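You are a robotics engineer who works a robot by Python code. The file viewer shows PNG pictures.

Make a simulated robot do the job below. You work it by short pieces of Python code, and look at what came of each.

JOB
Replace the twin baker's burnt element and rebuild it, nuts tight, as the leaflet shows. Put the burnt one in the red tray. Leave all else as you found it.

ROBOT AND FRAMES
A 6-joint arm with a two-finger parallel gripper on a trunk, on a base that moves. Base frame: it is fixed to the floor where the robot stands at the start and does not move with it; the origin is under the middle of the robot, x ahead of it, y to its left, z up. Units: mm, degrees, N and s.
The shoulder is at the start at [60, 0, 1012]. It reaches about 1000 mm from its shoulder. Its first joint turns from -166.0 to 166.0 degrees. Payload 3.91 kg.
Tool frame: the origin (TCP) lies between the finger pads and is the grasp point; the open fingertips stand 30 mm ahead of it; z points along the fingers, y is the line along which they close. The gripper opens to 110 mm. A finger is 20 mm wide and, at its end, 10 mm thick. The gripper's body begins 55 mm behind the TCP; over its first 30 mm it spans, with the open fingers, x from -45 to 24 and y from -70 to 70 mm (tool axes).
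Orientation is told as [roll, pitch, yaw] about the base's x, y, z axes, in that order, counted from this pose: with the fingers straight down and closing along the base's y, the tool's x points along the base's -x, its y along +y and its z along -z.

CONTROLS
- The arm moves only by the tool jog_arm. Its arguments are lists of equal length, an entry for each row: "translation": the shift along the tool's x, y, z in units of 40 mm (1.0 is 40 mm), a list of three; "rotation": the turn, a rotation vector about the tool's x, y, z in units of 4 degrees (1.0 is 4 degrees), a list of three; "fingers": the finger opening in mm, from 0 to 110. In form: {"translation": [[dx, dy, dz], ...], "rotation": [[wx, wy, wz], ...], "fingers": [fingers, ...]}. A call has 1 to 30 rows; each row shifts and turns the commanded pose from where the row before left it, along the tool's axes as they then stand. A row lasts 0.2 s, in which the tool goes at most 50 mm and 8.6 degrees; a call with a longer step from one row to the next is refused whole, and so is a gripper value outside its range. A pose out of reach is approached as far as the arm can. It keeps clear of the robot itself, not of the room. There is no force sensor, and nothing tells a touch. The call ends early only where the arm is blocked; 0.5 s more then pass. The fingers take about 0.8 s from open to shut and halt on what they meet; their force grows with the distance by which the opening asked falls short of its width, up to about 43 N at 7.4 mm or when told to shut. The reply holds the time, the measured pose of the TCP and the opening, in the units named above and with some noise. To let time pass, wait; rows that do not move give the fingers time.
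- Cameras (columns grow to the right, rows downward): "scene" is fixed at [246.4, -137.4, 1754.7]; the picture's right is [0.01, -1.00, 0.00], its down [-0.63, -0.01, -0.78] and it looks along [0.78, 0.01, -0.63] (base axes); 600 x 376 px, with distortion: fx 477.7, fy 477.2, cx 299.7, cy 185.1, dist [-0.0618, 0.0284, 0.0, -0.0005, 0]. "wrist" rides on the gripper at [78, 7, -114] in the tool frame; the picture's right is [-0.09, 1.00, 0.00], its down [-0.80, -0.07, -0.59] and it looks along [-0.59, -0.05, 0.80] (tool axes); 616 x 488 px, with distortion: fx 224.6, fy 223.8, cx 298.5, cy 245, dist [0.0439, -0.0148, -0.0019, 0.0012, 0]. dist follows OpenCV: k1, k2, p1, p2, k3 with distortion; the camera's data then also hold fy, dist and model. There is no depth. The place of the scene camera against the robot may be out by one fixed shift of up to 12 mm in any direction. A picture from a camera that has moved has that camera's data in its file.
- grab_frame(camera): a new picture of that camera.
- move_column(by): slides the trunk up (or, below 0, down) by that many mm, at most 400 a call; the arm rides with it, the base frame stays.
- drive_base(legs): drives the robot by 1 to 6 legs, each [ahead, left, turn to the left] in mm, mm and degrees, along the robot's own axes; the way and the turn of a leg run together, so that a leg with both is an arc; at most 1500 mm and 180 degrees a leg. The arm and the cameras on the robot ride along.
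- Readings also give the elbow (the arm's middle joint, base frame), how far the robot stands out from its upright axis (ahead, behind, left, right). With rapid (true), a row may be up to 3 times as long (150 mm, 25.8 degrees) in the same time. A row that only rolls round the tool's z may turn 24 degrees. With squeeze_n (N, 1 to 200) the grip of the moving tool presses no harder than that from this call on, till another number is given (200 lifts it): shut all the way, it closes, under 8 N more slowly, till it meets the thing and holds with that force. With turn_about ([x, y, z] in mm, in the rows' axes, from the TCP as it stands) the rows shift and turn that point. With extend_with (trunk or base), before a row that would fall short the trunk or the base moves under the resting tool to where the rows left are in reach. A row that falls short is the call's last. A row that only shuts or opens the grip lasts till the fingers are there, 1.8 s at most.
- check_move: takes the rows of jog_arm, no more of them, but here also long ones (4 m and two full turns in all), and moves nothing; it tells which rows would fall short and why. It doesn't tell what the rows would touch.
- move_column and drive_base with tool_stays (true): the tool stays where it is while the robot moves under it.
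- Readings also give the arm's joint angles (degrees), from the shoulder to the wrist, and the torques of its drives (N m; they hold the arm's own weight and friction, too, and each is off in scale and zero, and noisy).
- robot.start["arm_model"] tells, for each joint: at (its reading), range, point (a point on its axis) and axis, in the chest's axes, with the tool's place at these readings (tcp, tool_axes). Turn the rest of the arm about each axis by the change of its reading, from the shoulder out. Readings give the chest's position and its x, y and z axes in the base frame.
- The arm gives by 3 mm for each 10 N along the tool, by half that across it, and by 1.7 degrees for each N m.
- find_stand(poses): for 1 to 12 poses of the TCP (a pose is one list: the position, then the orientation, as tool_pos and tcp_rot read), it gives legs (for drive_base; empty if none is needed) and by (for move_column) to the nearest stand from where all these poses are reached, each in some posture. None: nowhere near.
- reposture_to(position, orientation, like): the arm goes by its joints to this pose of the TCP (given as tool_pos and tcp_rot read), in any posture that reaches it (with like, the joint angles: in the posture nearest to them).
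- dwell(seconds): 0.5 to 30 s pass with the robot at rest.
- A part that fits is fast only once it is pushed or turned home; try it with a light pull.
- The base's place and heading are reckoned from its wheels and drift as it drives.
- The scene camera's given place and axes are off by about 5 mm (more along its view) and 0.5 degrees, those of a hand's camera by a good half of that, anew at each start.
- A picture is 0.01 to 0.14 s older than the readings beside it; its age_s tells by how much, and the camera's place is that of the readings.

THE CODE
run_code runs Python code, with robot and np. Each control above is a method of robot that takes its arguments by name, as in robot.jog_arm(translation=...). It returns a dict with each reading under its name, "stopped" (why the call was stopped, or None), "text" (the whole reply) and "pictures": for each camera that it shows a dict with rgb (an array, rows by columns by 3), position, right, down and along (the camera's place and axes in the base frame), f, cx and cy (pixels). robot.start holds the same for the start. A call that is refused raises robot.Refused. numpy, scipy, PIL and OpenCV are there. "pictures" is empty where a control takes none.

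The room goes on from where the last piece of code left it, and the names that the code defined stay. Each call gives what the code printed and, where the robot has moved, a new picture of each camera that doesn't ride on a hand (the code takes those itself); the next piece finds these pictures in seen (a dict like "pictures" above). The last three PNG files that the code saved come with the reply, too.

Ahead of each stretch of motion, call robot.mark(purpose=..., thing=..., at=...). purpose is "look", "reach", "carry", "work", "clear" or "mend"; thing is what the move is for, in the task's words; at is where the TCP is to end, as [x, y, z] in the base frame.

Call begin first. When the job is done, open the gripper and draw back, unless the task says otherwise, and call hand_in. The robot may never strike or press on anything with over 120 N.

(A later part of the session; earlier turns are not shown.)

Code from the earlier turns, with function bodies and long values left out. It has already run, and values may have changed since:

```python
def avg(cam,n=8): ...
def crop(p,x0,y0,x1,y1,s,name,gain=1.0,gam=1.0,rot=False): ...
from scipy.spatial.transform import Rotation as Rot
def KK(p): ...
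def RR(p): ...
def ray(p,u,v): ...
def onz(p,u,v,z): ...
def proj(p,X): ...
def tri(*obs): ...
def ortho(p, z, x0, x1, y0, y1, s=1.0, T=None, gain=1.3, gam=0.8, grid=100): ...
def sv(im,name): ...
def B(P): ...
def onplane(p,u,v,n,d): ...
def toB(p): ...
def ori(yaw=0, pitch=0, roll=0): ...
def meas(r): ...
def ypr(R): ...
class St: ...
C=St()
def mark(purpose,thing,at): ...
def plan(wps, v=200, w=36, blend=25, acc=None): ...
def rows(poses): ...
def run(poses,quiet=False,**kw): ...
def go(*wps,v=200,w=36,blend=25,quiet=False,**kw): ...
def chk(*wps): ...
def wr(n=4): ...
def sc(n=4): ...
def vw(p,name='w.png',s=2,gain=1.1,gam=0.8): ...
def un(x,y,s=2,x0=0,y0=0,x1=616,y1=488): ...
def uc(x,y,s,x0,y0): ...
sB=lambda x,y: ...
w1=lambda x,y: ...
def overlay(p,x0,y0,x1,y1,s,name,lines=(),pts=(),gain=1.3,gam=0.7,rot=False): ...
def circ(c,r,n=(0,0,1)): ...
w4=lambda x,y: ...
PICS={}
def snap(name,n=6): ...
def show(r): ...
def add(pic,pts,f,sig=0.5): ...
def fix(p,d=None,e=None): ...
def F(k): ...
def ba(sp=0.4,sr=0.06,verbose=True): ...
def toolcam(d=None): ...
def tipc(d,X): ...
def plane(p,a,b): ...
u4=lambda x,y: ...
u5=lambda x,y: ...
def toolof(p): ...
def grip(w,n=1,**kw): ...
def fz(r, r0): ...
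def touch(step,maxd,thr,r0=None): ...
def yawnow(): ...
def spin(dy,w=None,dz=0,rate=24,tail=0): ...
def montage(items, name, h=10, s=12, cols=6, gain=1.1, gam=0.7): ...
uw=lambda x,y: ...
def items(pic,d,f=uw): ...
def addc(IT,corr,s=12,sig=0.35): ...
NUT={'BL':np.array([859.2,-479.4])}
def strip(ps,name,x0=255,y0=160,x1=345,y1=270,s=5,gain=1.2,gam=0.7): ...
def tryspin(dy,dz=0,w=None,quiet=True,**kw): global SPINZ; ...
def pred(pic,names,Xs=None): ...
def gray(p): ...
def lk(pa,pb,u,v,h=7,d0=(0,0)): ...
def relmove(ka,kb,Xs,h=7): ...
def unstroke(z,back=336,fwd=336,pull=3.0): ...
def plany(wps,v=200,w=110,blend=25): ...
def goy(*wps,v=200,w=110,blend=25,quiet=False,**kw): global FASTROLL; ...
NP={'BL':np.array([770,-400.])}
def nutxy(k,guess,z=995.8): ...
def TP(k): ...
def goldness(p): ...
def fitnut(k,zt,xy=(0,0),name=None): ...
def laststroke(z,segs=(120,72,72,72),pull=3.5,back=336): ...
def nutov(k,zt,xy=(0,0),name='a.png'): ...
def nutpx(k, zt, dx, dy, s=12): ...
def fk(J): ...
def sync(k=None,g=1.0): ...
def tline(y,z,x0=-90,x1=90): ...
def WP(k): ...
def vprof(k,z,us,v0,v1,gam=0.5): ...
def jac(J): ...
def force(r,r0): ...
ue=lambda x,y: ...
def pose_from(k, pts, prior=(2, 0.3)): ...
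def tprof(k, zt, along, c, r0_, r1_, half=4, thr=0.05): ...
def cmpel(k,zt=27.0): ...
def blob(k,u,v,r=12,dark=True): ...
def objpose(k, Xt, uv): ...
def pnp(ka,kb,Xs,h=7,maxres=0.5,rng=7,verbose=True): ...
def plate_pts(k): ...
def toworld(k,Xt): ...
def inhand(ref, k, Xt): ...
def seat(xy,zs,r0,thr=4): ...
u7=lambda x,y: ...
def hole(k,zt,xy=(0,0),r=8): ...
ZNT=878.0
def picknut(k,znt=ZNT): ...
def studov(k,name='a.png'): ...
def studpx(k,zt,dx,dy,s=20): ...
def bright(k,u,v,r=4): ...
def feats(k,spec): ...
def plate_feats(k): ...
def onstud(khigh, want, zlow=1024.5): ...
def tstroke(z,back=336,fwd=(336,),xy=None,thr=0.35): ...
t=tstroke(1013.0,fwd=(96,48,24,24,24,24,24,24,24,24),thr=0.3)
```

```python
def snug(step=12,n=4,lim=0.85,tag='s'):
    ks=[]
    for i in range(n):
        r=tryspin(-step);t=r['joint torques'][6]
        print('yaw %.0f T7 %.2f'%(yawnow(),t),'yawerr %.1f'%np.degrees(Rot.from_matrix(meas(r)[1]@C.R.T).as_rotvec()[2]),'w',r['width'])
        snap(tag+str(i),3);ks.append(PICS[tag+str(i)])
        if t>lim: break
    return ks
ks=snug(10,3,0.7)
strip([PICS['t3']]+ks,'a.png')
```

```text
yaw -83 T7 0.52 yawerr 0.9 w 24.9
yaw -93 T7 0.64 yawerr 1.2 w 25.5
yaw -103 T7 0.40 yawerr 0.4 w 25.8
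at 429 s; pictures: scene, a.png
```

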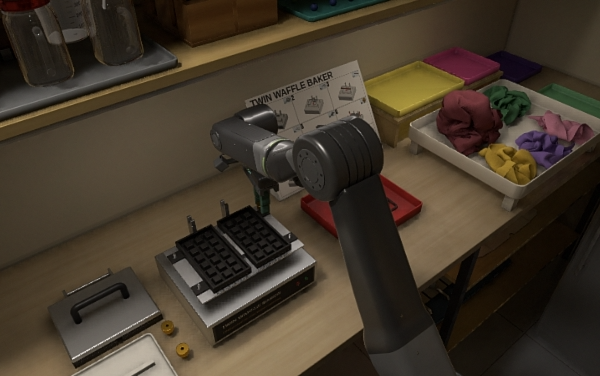

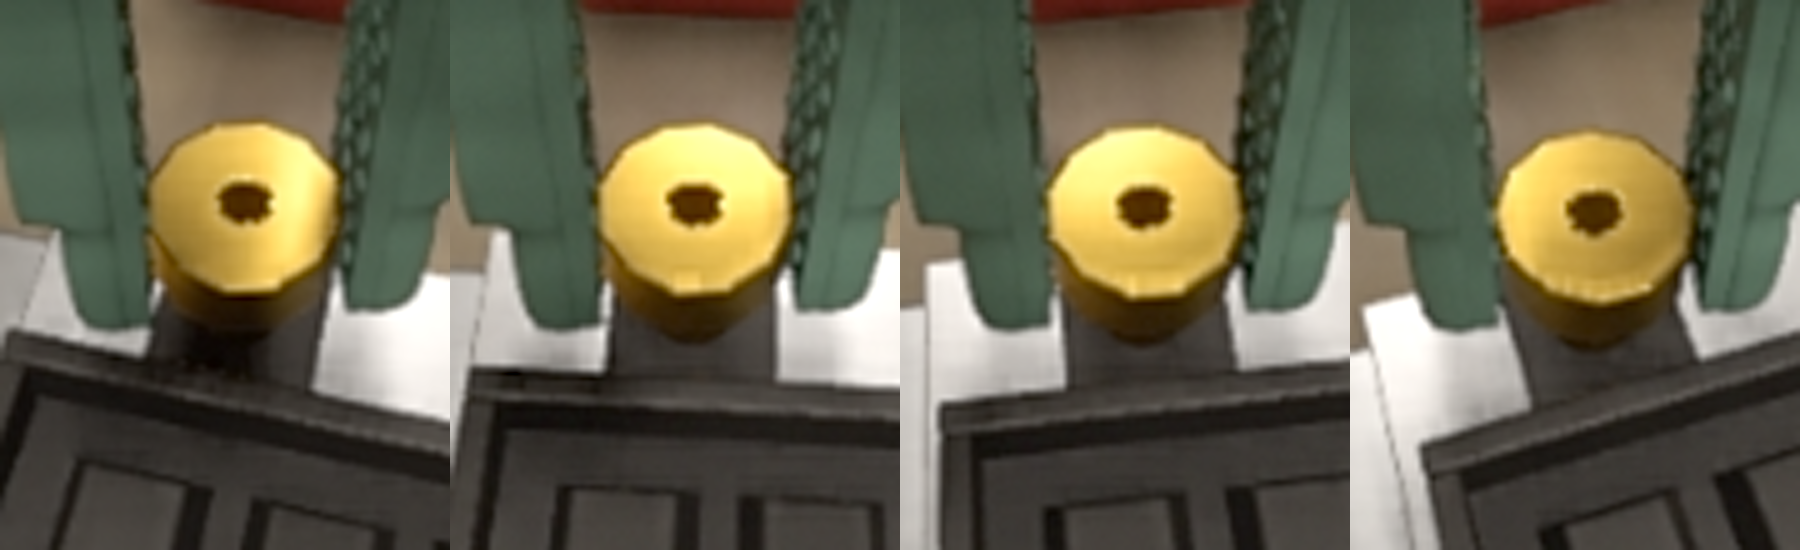

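```python
print(NP,ZNT)
mark('clear','back-right nut',[861,-717,1045])
grip(40,quiet=True)
sync(None,0.5)
mark('reach','nut for the front-right stud',[*NP['BR'][:2],ZNT+17.5])
goy(([*C.p[:2],1050],-100,40,120),([640,-790,1040],-90,40,250),([*NP['BR'][:2],960],-90,40,200),([*NP['BR'][:2],912],-90,40,100),blend=25)
snap('N2',8);sync('N2');PICS['N2']['cmd']=(C.p.copy(),C.R.copy())
nutov('N2',C.p[2]-ZNT);print(hole('N2',C.p[2]-ZNT))
```

```text
{'BL': array([ 769.5, -400. ]), 'FL': array([ 699., -400.]), 'FR': array([ 645., -812.]), 'BR': array([ 575., -812.])} 878.0
sync [-0.35  0.37 -1.2 ] [ 0.07  0.01 -0.03]
t433.0 pos [ 576.07 -811.25  910.7 ] ypr [-90.2  -0.1  -0.3] err [ 1.07  0.75 -1.3 ] [ 0.09  0.37 -0.2 ] w 39.9 
   J [18.2, 27.4, 0.0, 110.1, -0.1, 42.7, 71.6] tq [-1.24, -19.34, 1.05, -2.98, -0.78, -0.1, -0.02] 
sync [ 1.72  0.53 -1.19] [ 0.    0.2  -0.07]
(array([-1.36, -0.71, 32.81]), array([294.94, 217.46]))
at 433 s; pictures: scene, a.png
```

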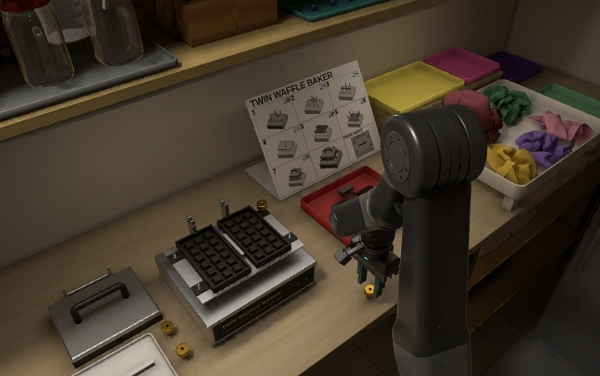

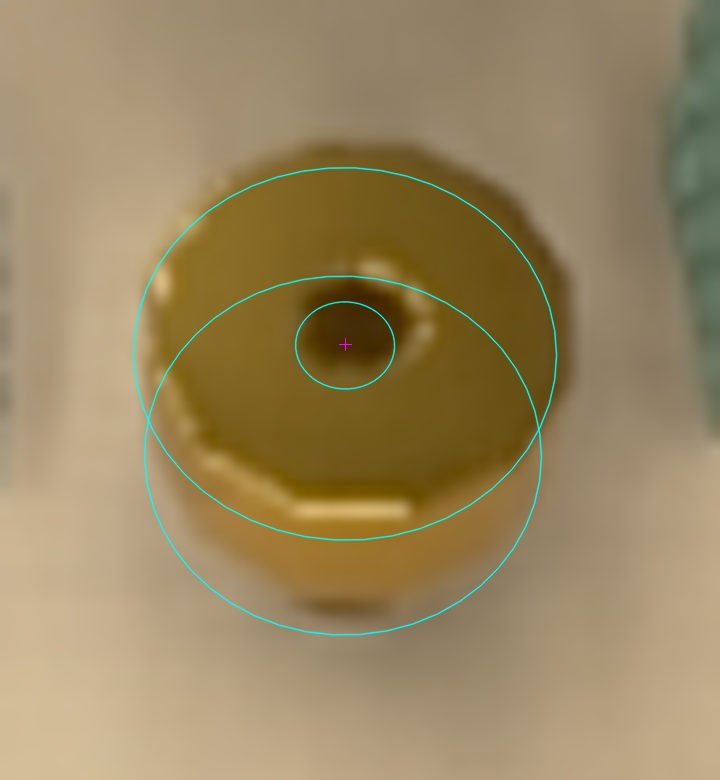

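```python
XN=picknut('N2')
mark('carry','nut to the front-right stud',[*NUT['FR'][:2],1017])
x0=C.p.copy()
goy(([*x0[:2],940],-85,0,100),([600,-800,1035],-30,0,150),([*NUT['FR'][:2],1056],50,0,120),blend=25)
snap('N2h',8);sync('N2h');PICS['N2h']['cmd']=(C.p.copy(),C.R.copy())
zt=studov('N2h');print(zt,hole('N2h',17.5))
crop(PICS['N2h'],0,0,616,340,2,'b.png',rot=True)
```

```text
before closing [ 0.38  0.78 17.5 ] [296.62 226.34]
w 25.6 [0.13 0.17 1.79]
in hand [ 0.75  0.55 17.5 ] [296.22 225.89]
t439.4 pos [ 748.79 -718.76 1057.2 ] ypr [50.3  0.1 -0.3] err [-2.61 -0.76  1.2 ] [-0.02 -0.21  0.3 ] w 25.6 
   J [1.6, 28.6, 0.0, 77.9, -0.1, 73.1, -52.3] tq [0.26, -24.54, 1.06, -6.73, -0.91, -0.11, -0.09] 
sync [-2.04 -0.76  1.45] [-0.02 -0.12  0.17]
81.44520190726917 (array([ 1.61, -0.15, 17.5 ]), array([295.07, 224.88]))
at 439 s; pictures: scene, a.png, b.png
```

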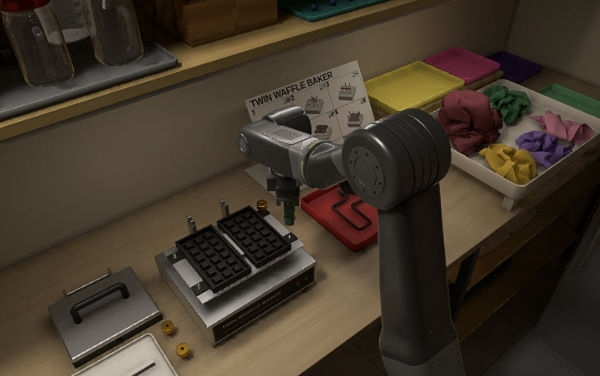

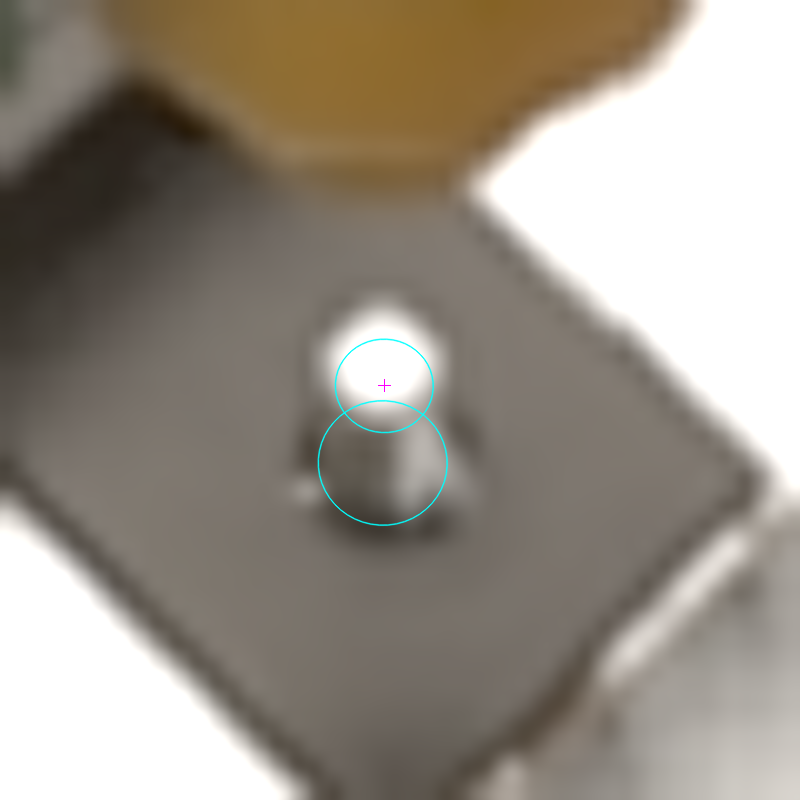

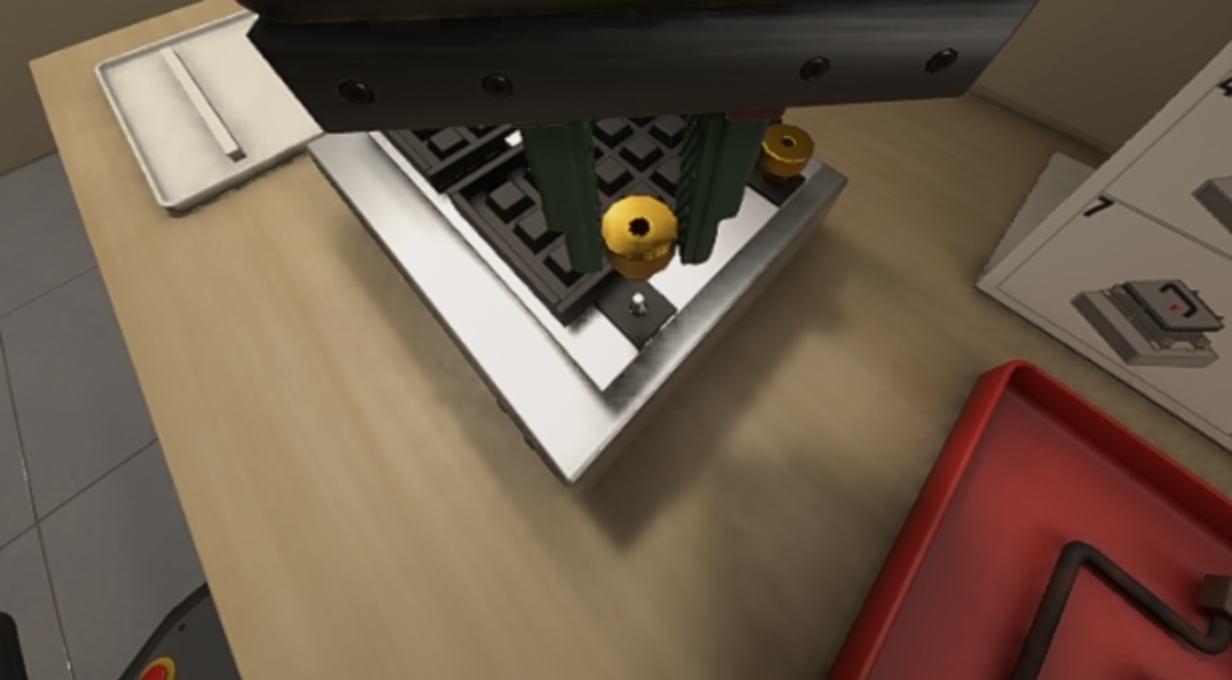

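```python
k='N2h';c=bright(k,*studpx(k,zt,-1,-23),r=3);S=onz(TP(k),*c,zt);print(c,S,C.p+C.R@S)
nutov(k,17.5,(1.0,0.0),'a.png');nutov('N2b',17.5,(1.0,0.0),'b.png')
print([kk for kk in PICS.keys()][-30:])
```

```text
[296.42 190.34] [-1.06  0.02 81.45] [ 750.32 -718.09  976.  ]
['P1', '_a', '_b', 'P2', 'P3', 'P4', 'Q0', 'Q1', 'Q2', 'Q3', 'Q4', 'Q5', 'R0', 'R0a', 'R0b', 'R1', 'R1l', 'R1s', 'R2', 'R3', 't1', 't2', 't3', 's0', 's1', 's2', 'N2', 'N2a', 'N2b', 'N2h']
at 439 s; pictures: a.png, b.png
```

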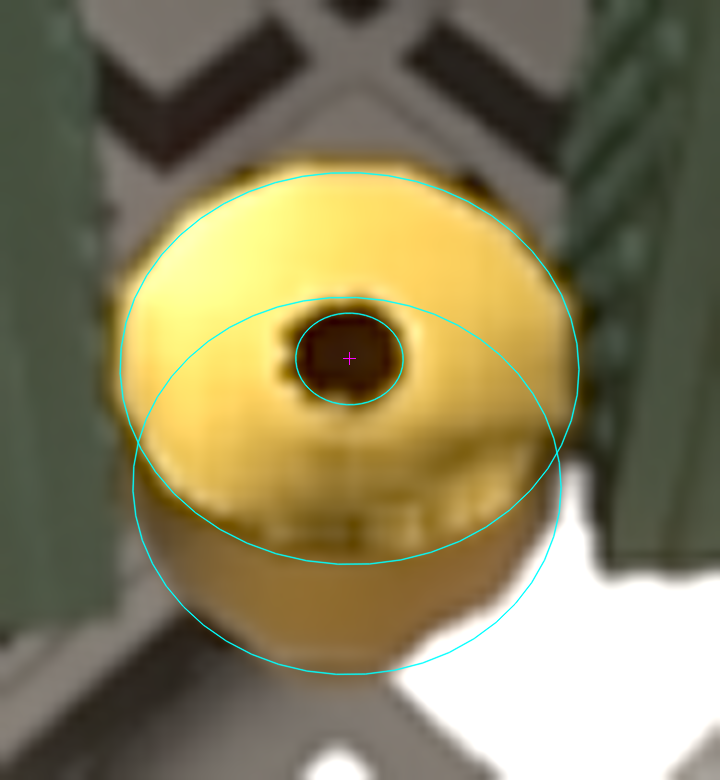

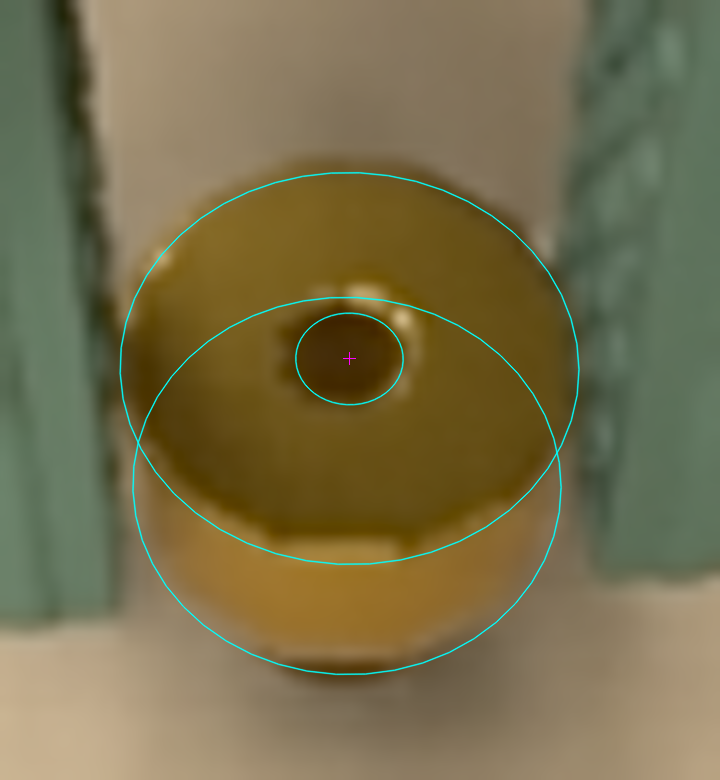

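```python
want=C.p+C.R@(np.array([S[0]-0.6,S[1]-0.3,0]));print(want)
real=onstud('N2h',want);print('real',real,'believed',C.p)
strip([PICS['N2hl'],PICS['N2hs']],'a.png')
```

```text
[ 750.64 -717.66 1057.45]
N2hl dev [ 0.57 -2.01  1.32  0.04  0.04 -0.04] real [ 751.21 -719.67 1025.82] yaw 50.13 
   match [0.15 0.25 0.26] 
   res [0.3 0.3 0.1]
off by [-0.57  2.01]
1021.1814132239153 dz 1.9 [-0.67 -1.04  1.42]
1018.9814132239153 dz 1.4 [-0.48 -2.1   1.34]
1016.9814132239153 dz 0.6 [-1.93 -1.02  4.8 ]
N2hs dev [-0.24 -6.31  7.74  0.05  0.02 -0.04] real [ 749.92 -722.27 1024.72] yaw 50.13 
   match [0.2  0.32 0.42] 
   res [1.3 0.6 0.3]
real [ 749.92 -722.27 1024.72] believed [ 750.15 -715.96 1016.98]
at 442 s; pictures: scene, a.png
```

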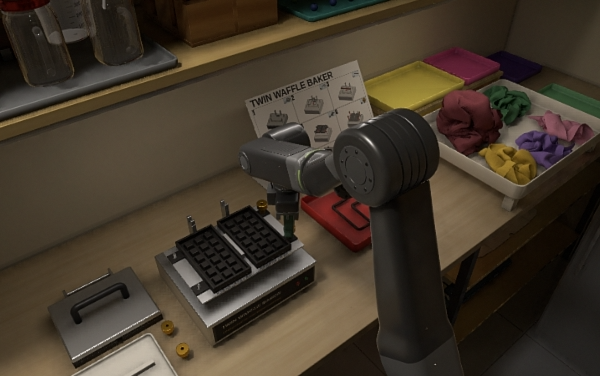

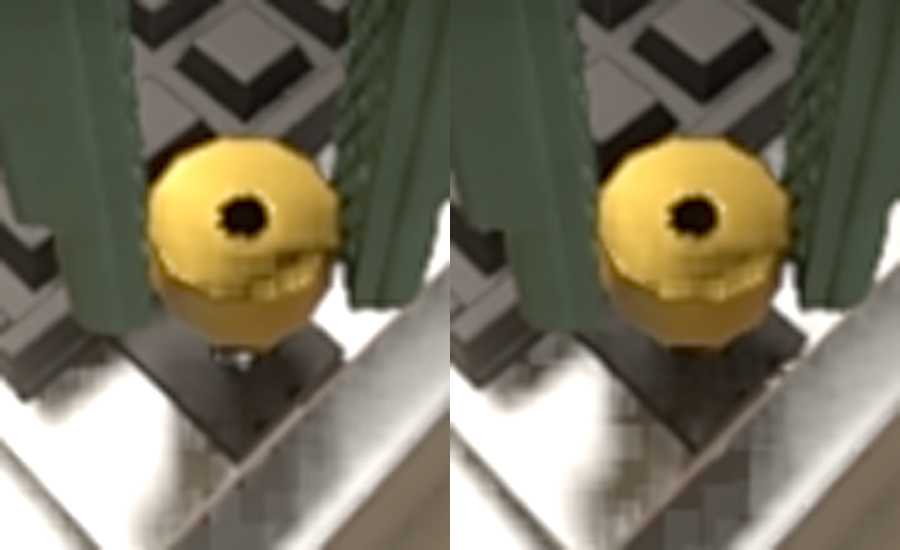

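```python
for k in ['R1','R1l','R1s','N2h','N2hl','N2hs']:
    print(k,toolof(PICS[k])[0],PICS[k]['meas'][0],PICS[k]['cmd'][0])
strip([PICS['R1s'],PICS['N2hs']],'a.png')
```

```text
R1 [ 862.33 -713.78 1056.15] [ 860.82 -714.11 1054.7 ] [ 861.74 -715.47 1055.71]
R1l [ 861.58 -718.24 1023.61] [ 860.62 -718.62 1023.6 ] [ 861.12 -718.08 1024.5 ]
R1s [ 862.09 -716.63 1016.26] [ 861.01 -717.79 1015.8 ] [ 861.09 -717.54 1015.21]
N2h [ 749.94 -718.76 1057.69] [ 748.79 -718.76 1057.2 ] [ 749.36 -718.76 1057.45]
N2hl [ 752.27 -718.29 1024.49] [ 751.13 -718.18 1024.5 ] [ 750.64 -717.66 1024.5 ]
N2hs [ 752.37 -718.09 1017.99] [ 750.67 -716.81 1017.6 ] [ 750.15 -715.96 1016.98]
at 442 s; pictures: a.png
```

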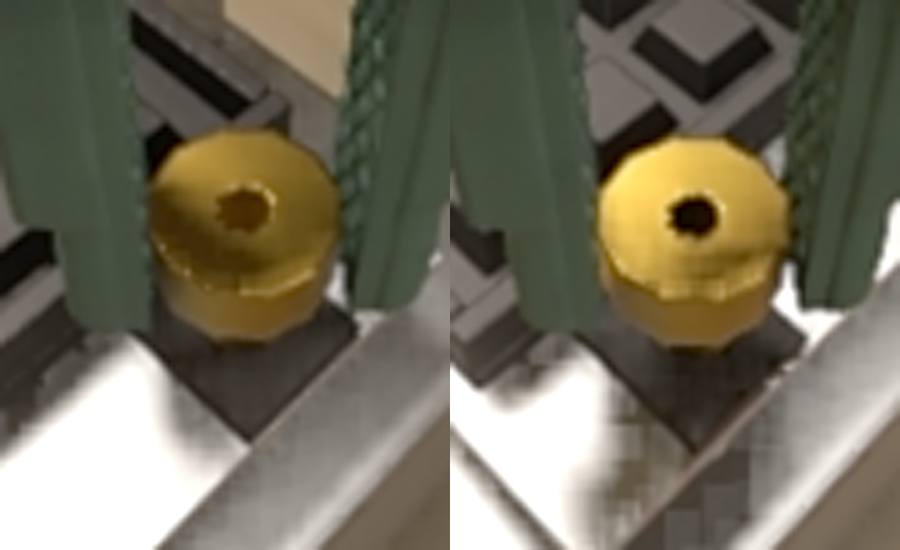

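```python
def startthread(k,r0,yend=-169):
    r=tryspin(-72,-1.5);print('F',force(r,r0).round(1),meas(r)[0],'T7',r['joint torques'][6])
    r=tryspin(yend-yawnow() if yend<yawnow() else yend-yawnow()-360,-0.6);print('F',force(r,r0).round(1),meas(r)[0],'T7',r['joint torques'][6],'yaw',yawnow());r1=r
    snap(k+'t',6)
    r=run([(C.p+[0,0,4.0],C.R,C.w)],quiet=True);print('pull: F',force(r,r0).round(1),'dF',force(r,r1).round(1),meas(r)[0],'believed',C.p)
    snap(k+'p',6);print('rise',toolof(PICS[k+'p'])[0]-toolof(PICS[k+'t'])[0])
mark('work','front-right nut: start the thread and screw down',[751.2,-717.5,1014])
r0=PICS['N2hl'].get('r') 
rfree=dict(C.last);rfree['joint torques']=list(C.last['joint torques'])
rtouch=C.last
startthread('N2',rtouch)
strip([PICS['N2t'],PICS['N2p']],'a.png')
```

```text
F [ 1.2 -3.7  3.1] [ 750.78 -716.51 1017.4 ] T7 -0.08
F [ 3.4 -3.2  2.9] [ 750.97 -717.41 1017.  ] T7 0.04 yaw -168.99999999999997
pull: F [  3.   -2.7 -10.2] dF [ -0.4   0.5 -13.1] [ 751.03 -717.34 1017.  ] believed [ 750.15 -715.96 1018.88]
rise [0.02 0.01 0.09]
at 445 s; pictures: scene, a.png
```

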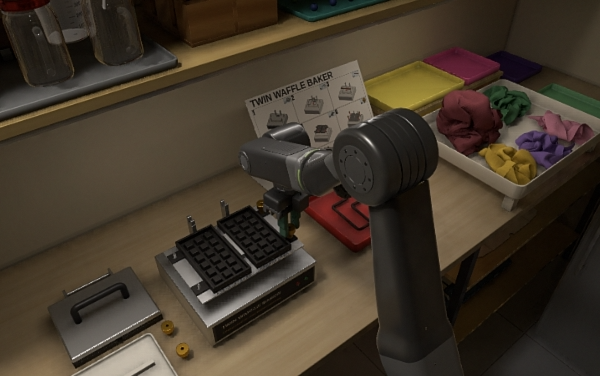

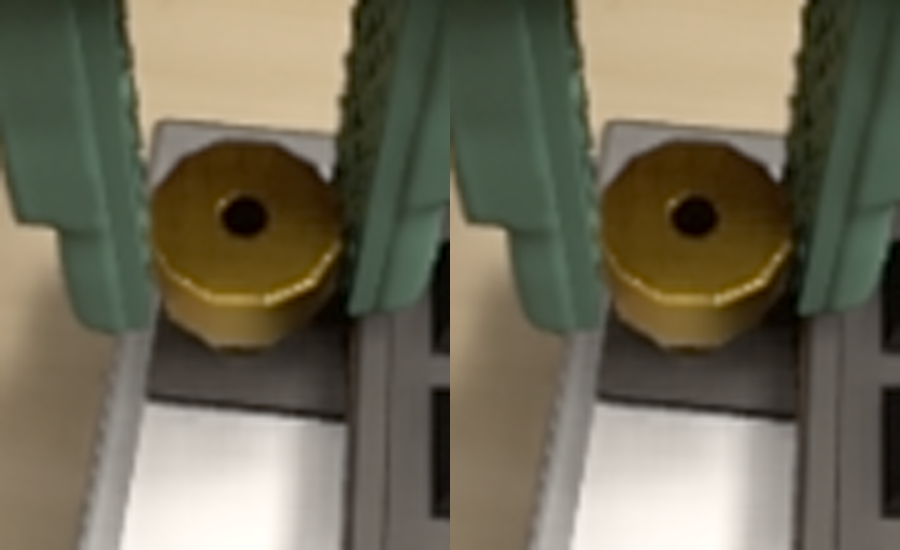

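```python
def realp(n=6):
    p=wr(n);return (toolof(p)[0]*2+meas(C.last)[0])/3
def spin3(dy,d):
    n=int(np.ceil(abs(dy)/23.99));return [(C.p+np.array(d)*i/n,Rot.from_euler('z',dy*i/n,degrees=True).as_matrix()@C.R,C.w) for i in range(1,n+1)]
def tstroke(z,back=336,fwd=(336,),xy=None,thr=0.3):
    grip(39,quiet=True);p=realp()
    d=np.array([0,0,z-p[2]])
    if xy is not None: d[:2]=np.clip(np.array(xy)-p[:2],-1.5,1.5)*0.5
    try: run(spin3(back,d),quiet=True)
    except robot.Refused as e: print('refused',e);tryspin(back,d[2])
    r0=grip(0,quiet=True);print('open at',p,'gripped at',realp(),'w',r0['width'],'J7',r0['joint angles'][6],r0['joint torques'][6])
    tot=0
    for a in fwd:
        r=tryspin(-a,-a/360*0.9);tot+=a
        t=r['joint torques'][6];print('turned',tot,'T7 %.2f'%t,'F',force(r,r0).round(1),'pos',meas(r)[0],'yawerr %.1f'%np.degrees(Rot.from_matrix(meas(r)[1]@C.R.T).as_rotvec()[2]),'w',r['width'])
        if t>thr: return True
    return False
for z in (1014.8,1014.0,1013.4):
    t=tstroke(z,xy=(751.3,-717.6))
    if t: break
snap('t2',6);strip([PICS['N2t'],PICS['t2']],'a.png')
```

```text
open at [ 750.42 -717.58 1018.56] gripped at [ 749.14 -716.89 1014.44] w 25.0 J7 -169.2 -0.12
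turned 336 T7 0.01 F [-1.3 -1.9  1.3] pos [ 749.69 -716.94 1012.9 ] yawerr -0.2 w 25.0
open at [ 750.96 -717.   1012.13] gripped at [ 749.87 -718.11 1013.98] w 25.5 J7 -169.2 -0.06
turned 336 T7 -0.09 F [ 1.8 -0.7  1.5] pos [ 749.85 -717.06 1013.2 ] yawerr -0.4 w 25.5
open at [ 749.96 -716.16 1012.32] gripped at [ 750.88 -717.36 1014.2 ] w 25.9 J7 -169.5 -0.13
turned 336 T7 -0.09 F [-0.7 -2.7  2.5] pos [ 750.7  -718.09 1013.2 ] yawerr 0.1 w 25.6
at 471 s; pictures: scene, a.png
```

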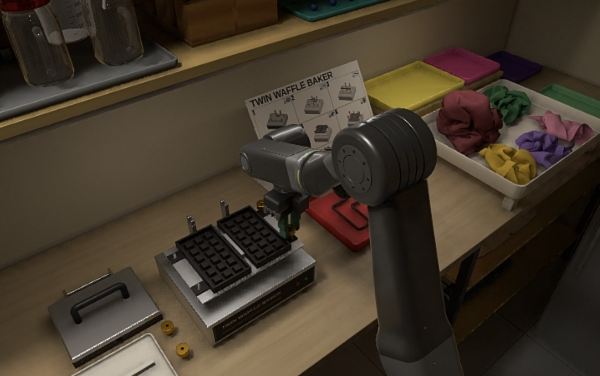

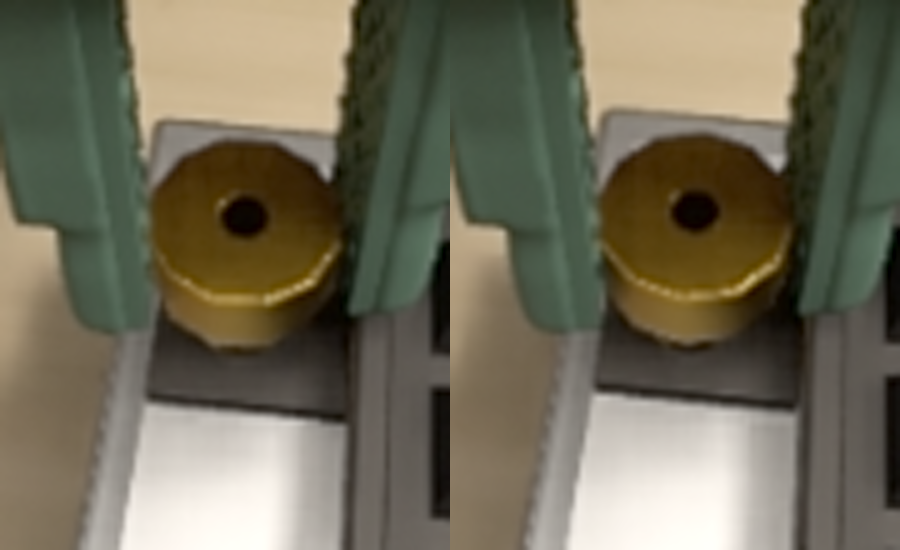

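```python
def finish(z,xy,first=(168,),tag='f',back=336,ymin=-169):
    t=tstroke(z,back=back,fwd=first,xy=xy,thr=0.15);ks=[];tmax=0;w0=C.last['width'];n=0
    while yawnow()-12>=ymin or (ymin>-150 and yawnow()>0):
        step=12 if t else 24
        if yawnow()<0 and yawnow()-step<ymin: step=12
        r=tryspin(-step);T=r['joint torques'][6];n+=step
        print('yaw %.0f T7 %.2f'%(yawnow(),T),'yawerr %.1f'%np.degrees(Rot.from_matrix(meas(r)[1]@C.R.T).as_rotvec()[2]),'w',r['width'])
        if T>0.1: t=True
        if t: snap(tag+str(len(ks)),2);ks.append(PICS[tag+str(len(ks))])
        if T>0.6 or (tmax>0.4 and T<tmax-0.05): break
        tmax=max(tmax,T)
    return ks
ks=finish(1013.0,(751.0,-717.6))
strip(ks[-4:],'a.png')
```

```text
open at [ 751.59 -716.81 1012.13] gripped at [ 751.39 -718.69 1014.73] w 24.8 J7 -169.8 -0.25
turned 168 T7 -0.04 F [-0.2  0.4  2.9] pos [ 751.09 -718.4  1014.3 ] yawerr 0.1 w 24.8
yaw -25 T7 -0.08 yawerr 0.1 w 24.7
yaw -49 T7 0.03 yawerr -0.0 w 24.7
yaw -73 T7 0.35 yawerr 0.6 w 24.8
yaw -85 T7 0.56 yawerr 0.9 w 24.8
yaw -97 T7 0.57 yawerr 0.7 w 25.1
yaw -109 T7 0.21 yawerr 0.7 w 25.9
at 482 s; pictures: scene, a.png
```

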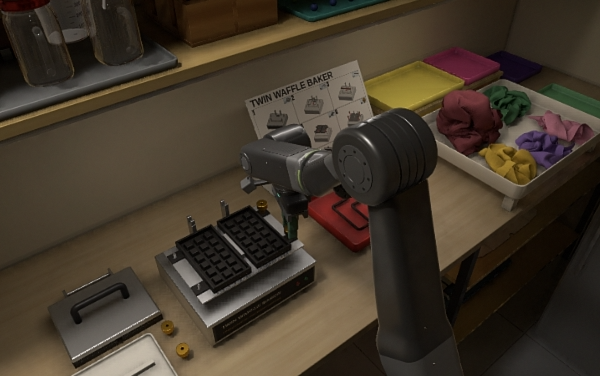

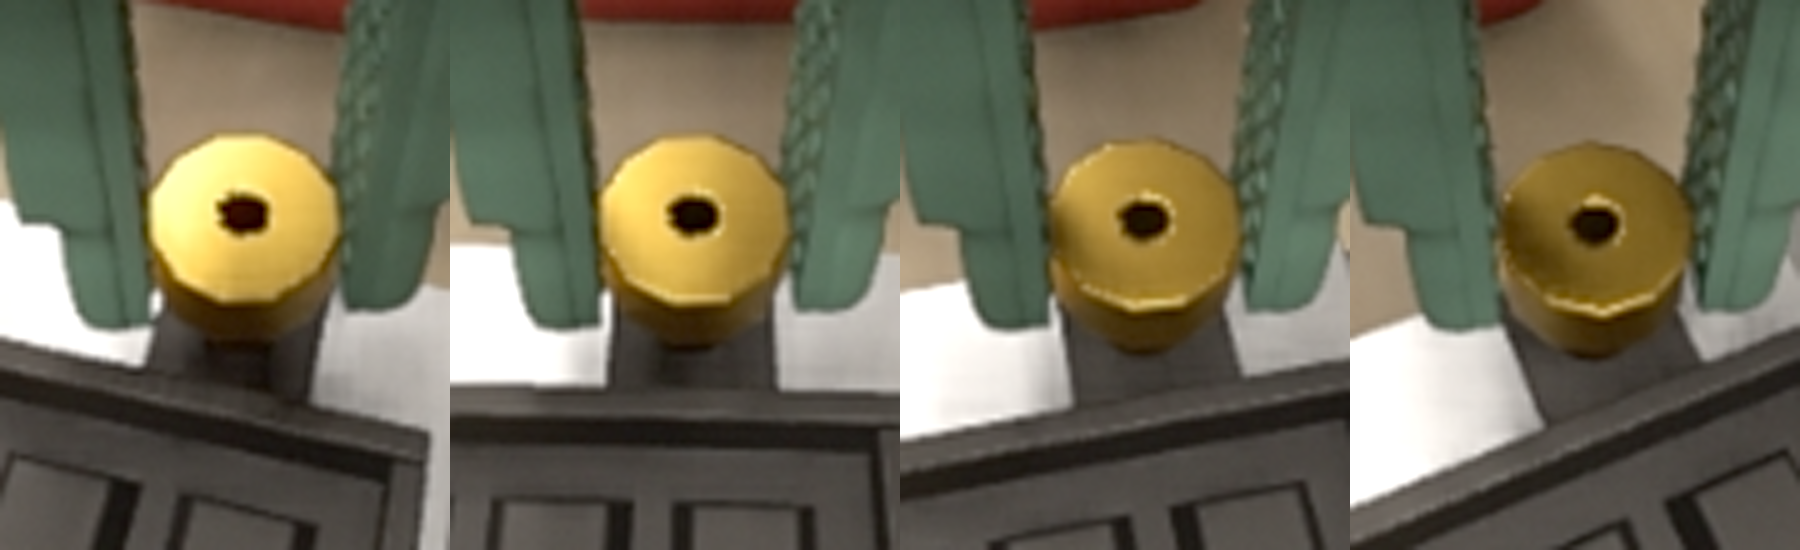

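```python
mark('clear','front-right nut',[751,-717,1045])
grip(40,quiet=True)
d=realp()-C.p;C.p=C.p+d*0.8;print(d)
mark('reach','nut for the front-left stud',[*NP['FL'][:2],ZNT+17.5])
goy(([*C.p[:2],1050],-105,40,120),([*NP['FL'][:2],1050],-90,40,250),([*NP['FL'][:2],960],-90,40,200),([*NP['FL'][:2],912],-90,40,100),blend=25)
snap('N3',8);sync('N3');PICS['N3']['cmd']=(C.p.copy(),C.R.copy())
nutov('N3',C.p[2]-ZNT);print(hole('N3',C.p[2]-ZNT))
crop(PICS['N3'],0,0,616,340,2,'b.png',rot=True)
```

```text
[ 0.07 -1.41 -2.17]
t487.0 pos [ 702.21 -401.94  912.  ] ypr [-89.9   0.1  -0.2] err [ 3.21 -1.94  0.  ] [-0.06 -0.03  0.1 ] w 39.9 
   J [-35.7, 40.0, 0.0, 86.7, 0.0, 53.4, 125.2] tq [-0.09, -26.59, 0.96, -4.82, -0.71, 0.02, -0.15] 
sync [ 2.28 -1.74  0.28] [-0.03 -0.01  0.08]
(array([-1.59,  0.82, 34.28]), array([297.08, 216.58]))
at 487 s; pictures: scene, a.png, b.png
```

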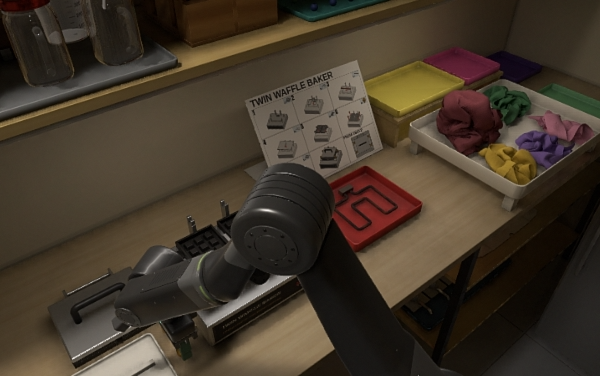

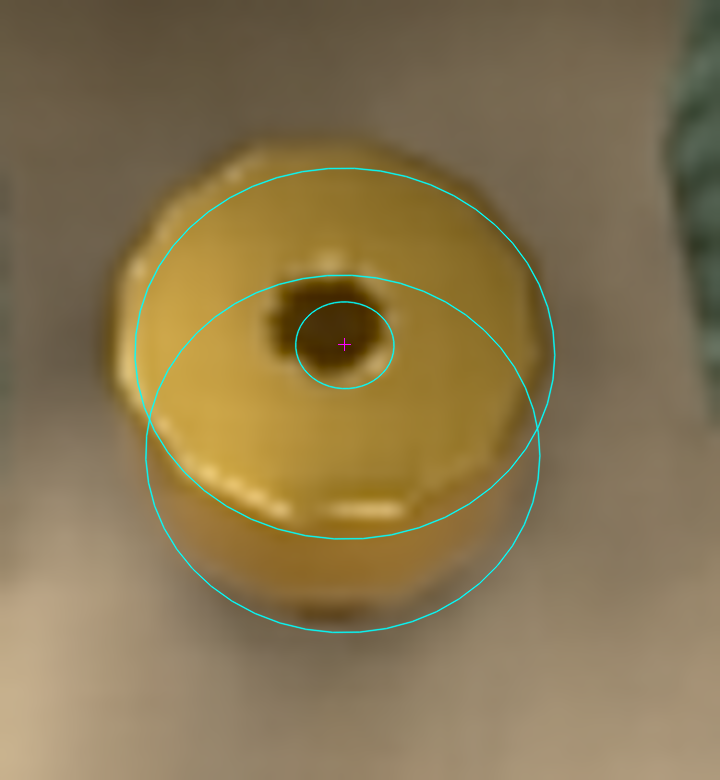

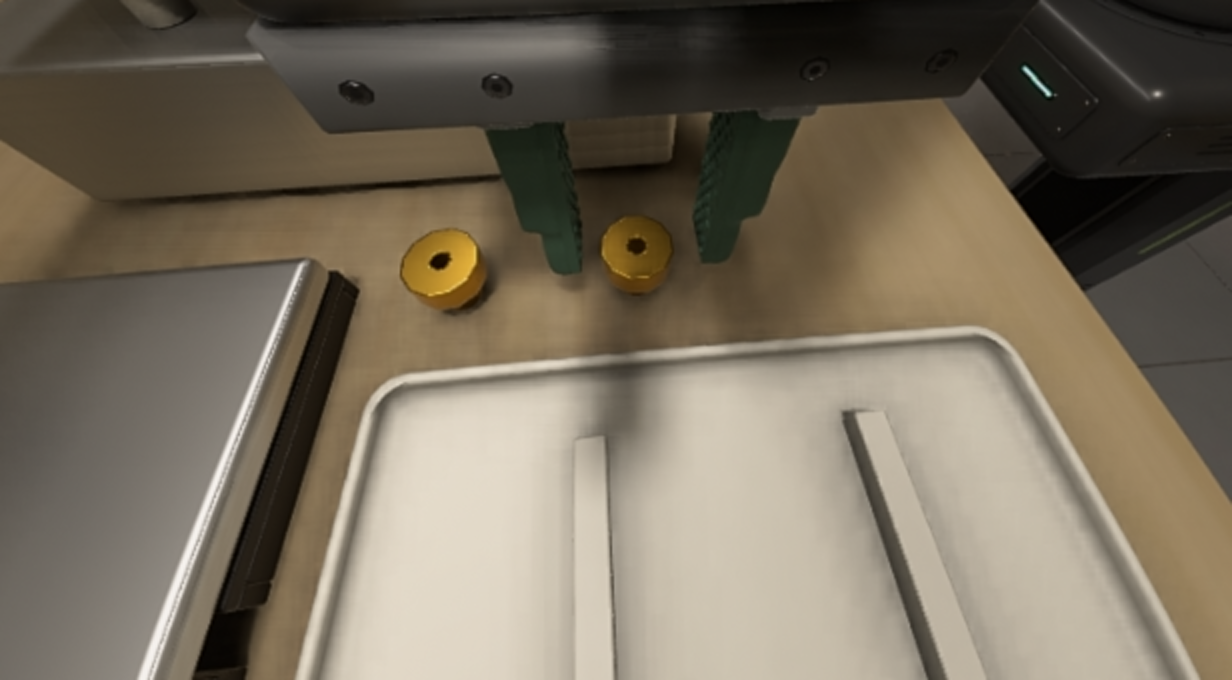

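```python
XN=picknut('N3')
mark('carry','nut to the front-left stud',[*NUT['FL'][:2],1017])
x0=C.p.copy()
goy(([*x0[:2],975],-90,0,130),([x0[0]+8,x0[1]-12,1040],-20,0,120),([*NUT['FL'][:2],1056],76,0,120),blend=25)
snap('N3h',8);sync('N3h');PICS['N3h']['cmd']=(C.p.copy(),C.R.copy())
zt=studov('N3h');print(zt,hole('N3h',17.5),len(plate_feats('N3h')))
nutov('N3h',17.5,(0.6,0.3),'c.png')
crop(PICS['N3h'],0,0,616,340,2,'b.png',rot=True)
```

```text
before closing [ 0.16  0.57 17.5 ] [296.33 226.63]
w 25.6 [-0.09 -0.23 -0.94]
in hand [ 0.14  0.16 17.5 ] [295.74 226.7 ]
t493.9 pos [ 748.66 -479.04 1055.6 ] ypr [75.6 -0.2 -0.3] err [-0.54  2.56 -0.4 ] [-0.28 -0.01 -0.4 ] w 25.6 
   J [-25.4, 30.5, 0.0, 75.3, -0.3, 74.0, -50.7] tq [-0.84, -25.38, 0.65, -6.77, -1.01, -0.09, 0.01] 
sync [-1.58  2.18 -0.22] [-0.13 -0.03 -0.14]
79.77631013990094 (array([ 0.37,  0.26, 17.5 ]), array([295.84, 226.4 ])) 16
at 494 s; pictures: scene, a.png, c.png, b.png
```

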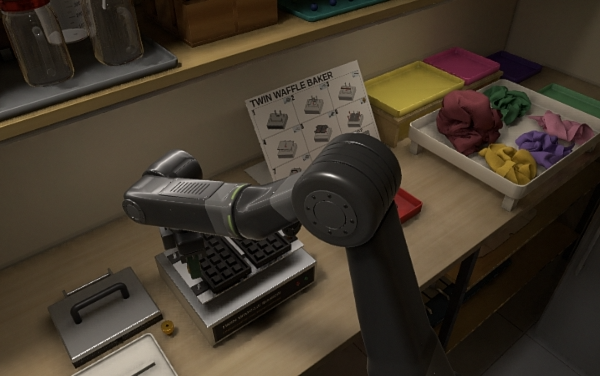

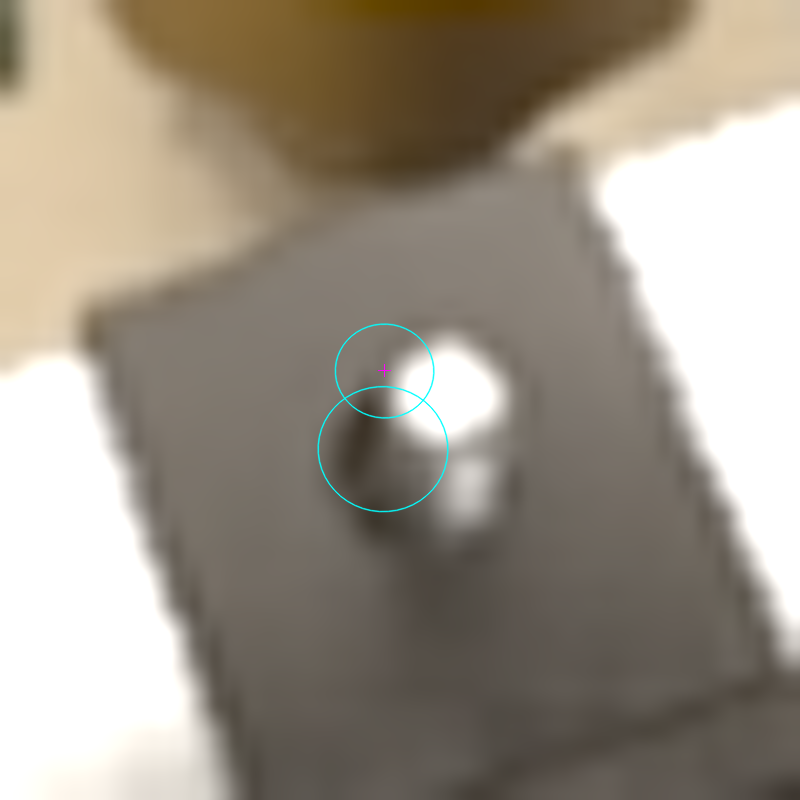

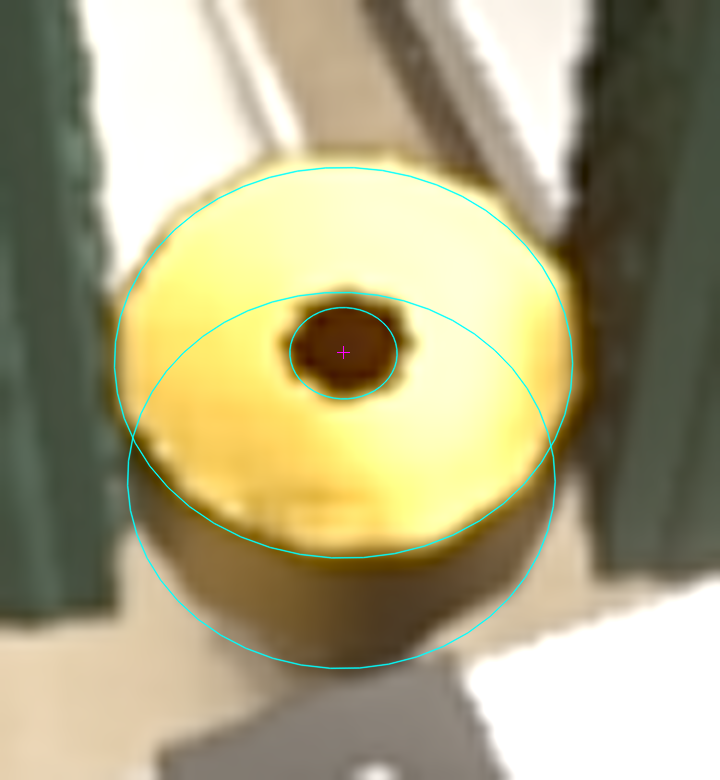

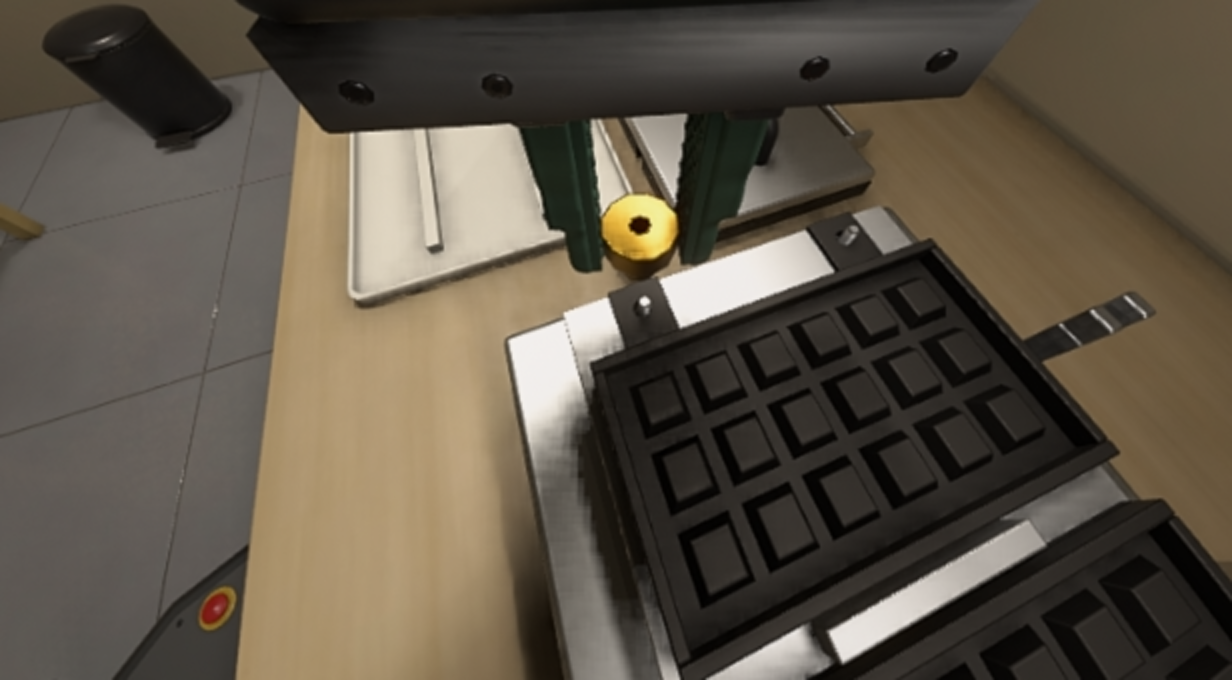

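```python
k='N3h';c=bright(k,*studpx(k,zt,64,20),r=3);S=onz(TP(k),*c,zt);print(c,S,C.p+C.R@S)
want=C.p+C.R@(np.array([S[0]-0.1,S[1]-0.2,0]));print(want)
real=onstud(k,want);print('real',real,'believed',C.p,'read',toolof(PICS[k+'s'])[0])
strip([PICS[k+'l'],PICS[k+'s']],'a.png')
```

```text
[293.11 188.77] [ 1.35 -2.7  79.78] [ 750.27 -481.56  976.02]
[ 750.12 -481.34 1055.79]
N3hl dev [ 0.85 -0.38  0.17 -0.23 -0.13  0.33] real [ 750.97 -481.72 1024.67] yaw 76.19 
   match [0.23 0.28 0.08 0.08 0.15 0.19 0.12 0.09 0.15 0.17 0.2  0.21 0.2  0.19 0.31 0.08] 
   res [0.2 0.1 0.1 0.1 0.1 0.1 0.  0.1 0.1 0.  0.2 0.1 0.1 0.1 1.7 0.4]
off by [-0.85  0.38]
1022.3316541589543 dz -1.4 [ 0.92 -1.44  1.56]
1020.1316541589542 dz -0.3 [-0.31 -0.27  1.05]
1018.1316541589542 dz -0.0 [ 0.47 -1.41  0.79]
1016.1316541589542 dz 0.7 [-0.2  -1.64  4.73]
N3hs dev [ 0.57  0.21  2.2  -0.16 -0.03  0.67] real [ 749.97 -480.81 1018.33] yaw 76.53 
   match [0.33 9.   0.08 0.11 0.2  0.24 0.12 0.13 0.2  0.2  0.25 0.23 0.25 0.23 0.39 0.07] 
   res [0.1 0.2 0.2 0.1 0.1 0.1 0.1 0.1 0.1 0.2 0.  0.2 0.2 8.1 0.4]
real [ 749.97 -480.81 1018.33] believed [ 749.4  -481.02 1016.13] read [ 747.94 -481.51 1017.17]
at 498 s; pictures: scene, a.png
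```

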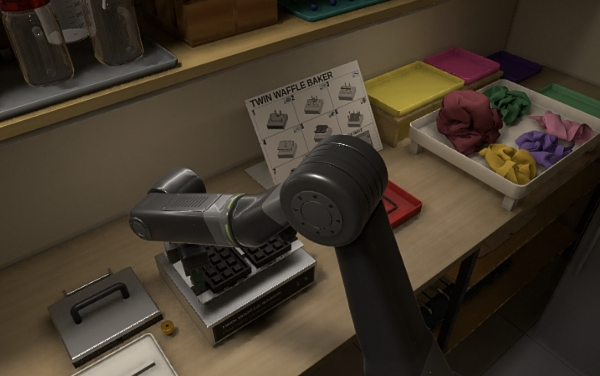

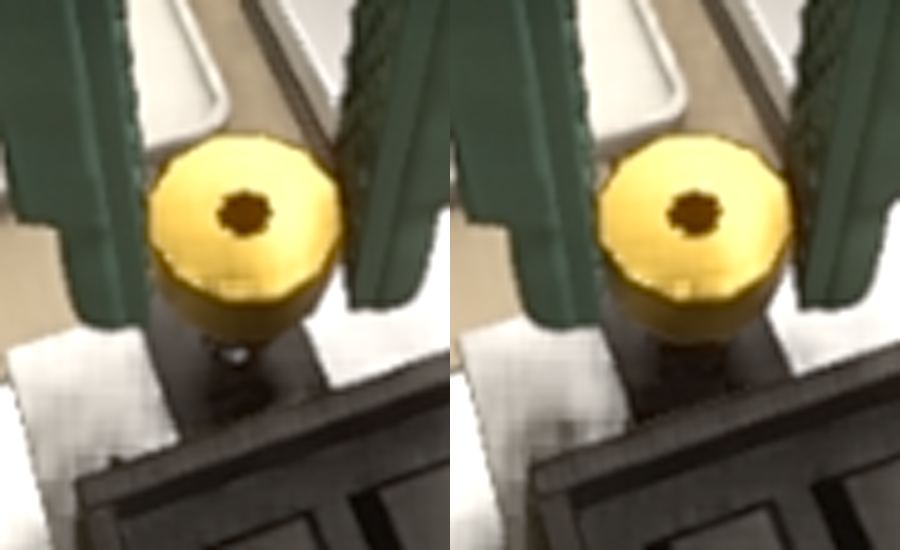

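```python
mark('work','front-left nut: start the thread and screw down',[749.2,-481.4,1014])
rtouch=C.last
startthread('N3',rtouch,yend=-143)
print(C.last['joint angles'])
strip([PICS['N3t'],PICS['N3p']],'a.png')
```

```text
F [ 1.3 -4.4  3.7] [ 750.36 -481.74 1016.6 ] T7 -0.07
F [ 4.9 -3.7  4.1] [ 748.7 -481.6 1015.3] T7 -0.15 yaw -142.99999999999997
pull: F [ 5.3 -1.2 -8.8] dF [  0.5   2.5 -12.9] [ 748.78 -481.66 1015.3 ] believed [ 749.4  -481.02 1018.03]
rise [0.02 0.04 0.02]
[-24.9, 33.0, 0.0, 78.2, 0.2, 68.6, 167.3]
at 501 s; pictures: scene, a.png
```

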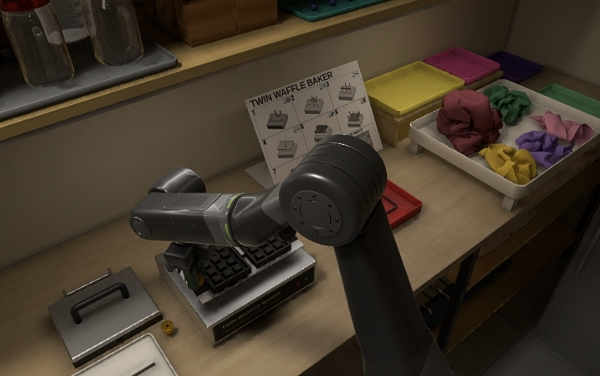

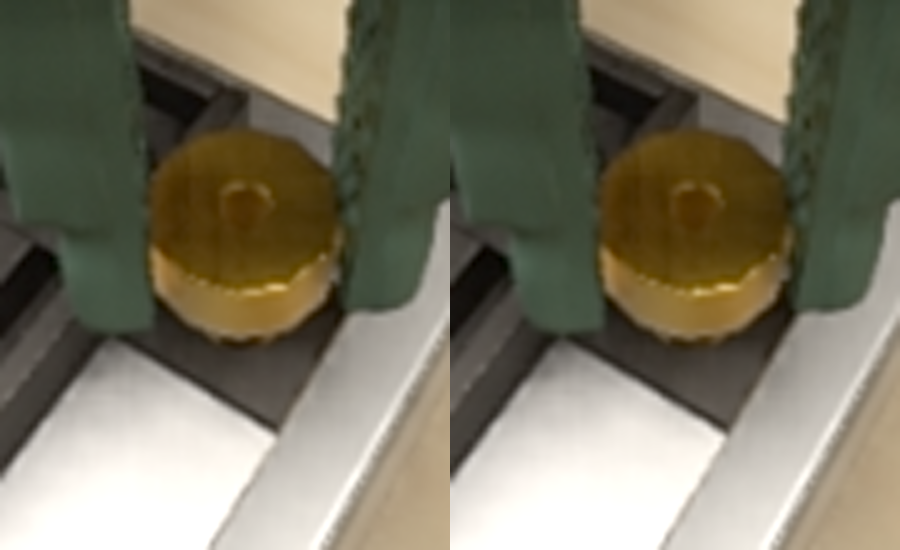

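```python
for z in (1014.6,1013.8,1013.2):
    t=tstroke(z,xy=(749.2,-481.5))
    if t: break
snap('t2',6);strip([PICS['N3t'],PICS['t2']],'a.png')
```

```text
open at [ 748.09 -480.33 1017.14] gripped at [ 747.95 -482.06 1013.73] w 25.7 J7 -168.6 -0.06
turned 336 T7 -0.03 F [-0.8 -0.2  2.1] pos [ 748.54 -481.48 1013.  ] yawerr -0.1 w 25.7
open at [ 748.58 -480.99 1012.  ] gripped at [ 749.22 -481.61 1013.72] w 25.6 J7 -169.0 0.01
turned 336 T7 -0.12 F [-0.3 -2.  -0.2] pos [ 748.51 -481.19 1013.9 ] yawerr -0.0 w 25.5
open at [ 748.85 -481.07 1013.38] gripped at [ 748.36 -481.79 1013.24] w 25.2 J7 -168.8 -0.07
turned 336 T7 -0.01 F [ 0.5 -2.3  2.4] pos [ 749.59 -480.77 1012.4 ] yawerr -0.2 w 24.9
at 527 s; pictures: scene, a.png
```

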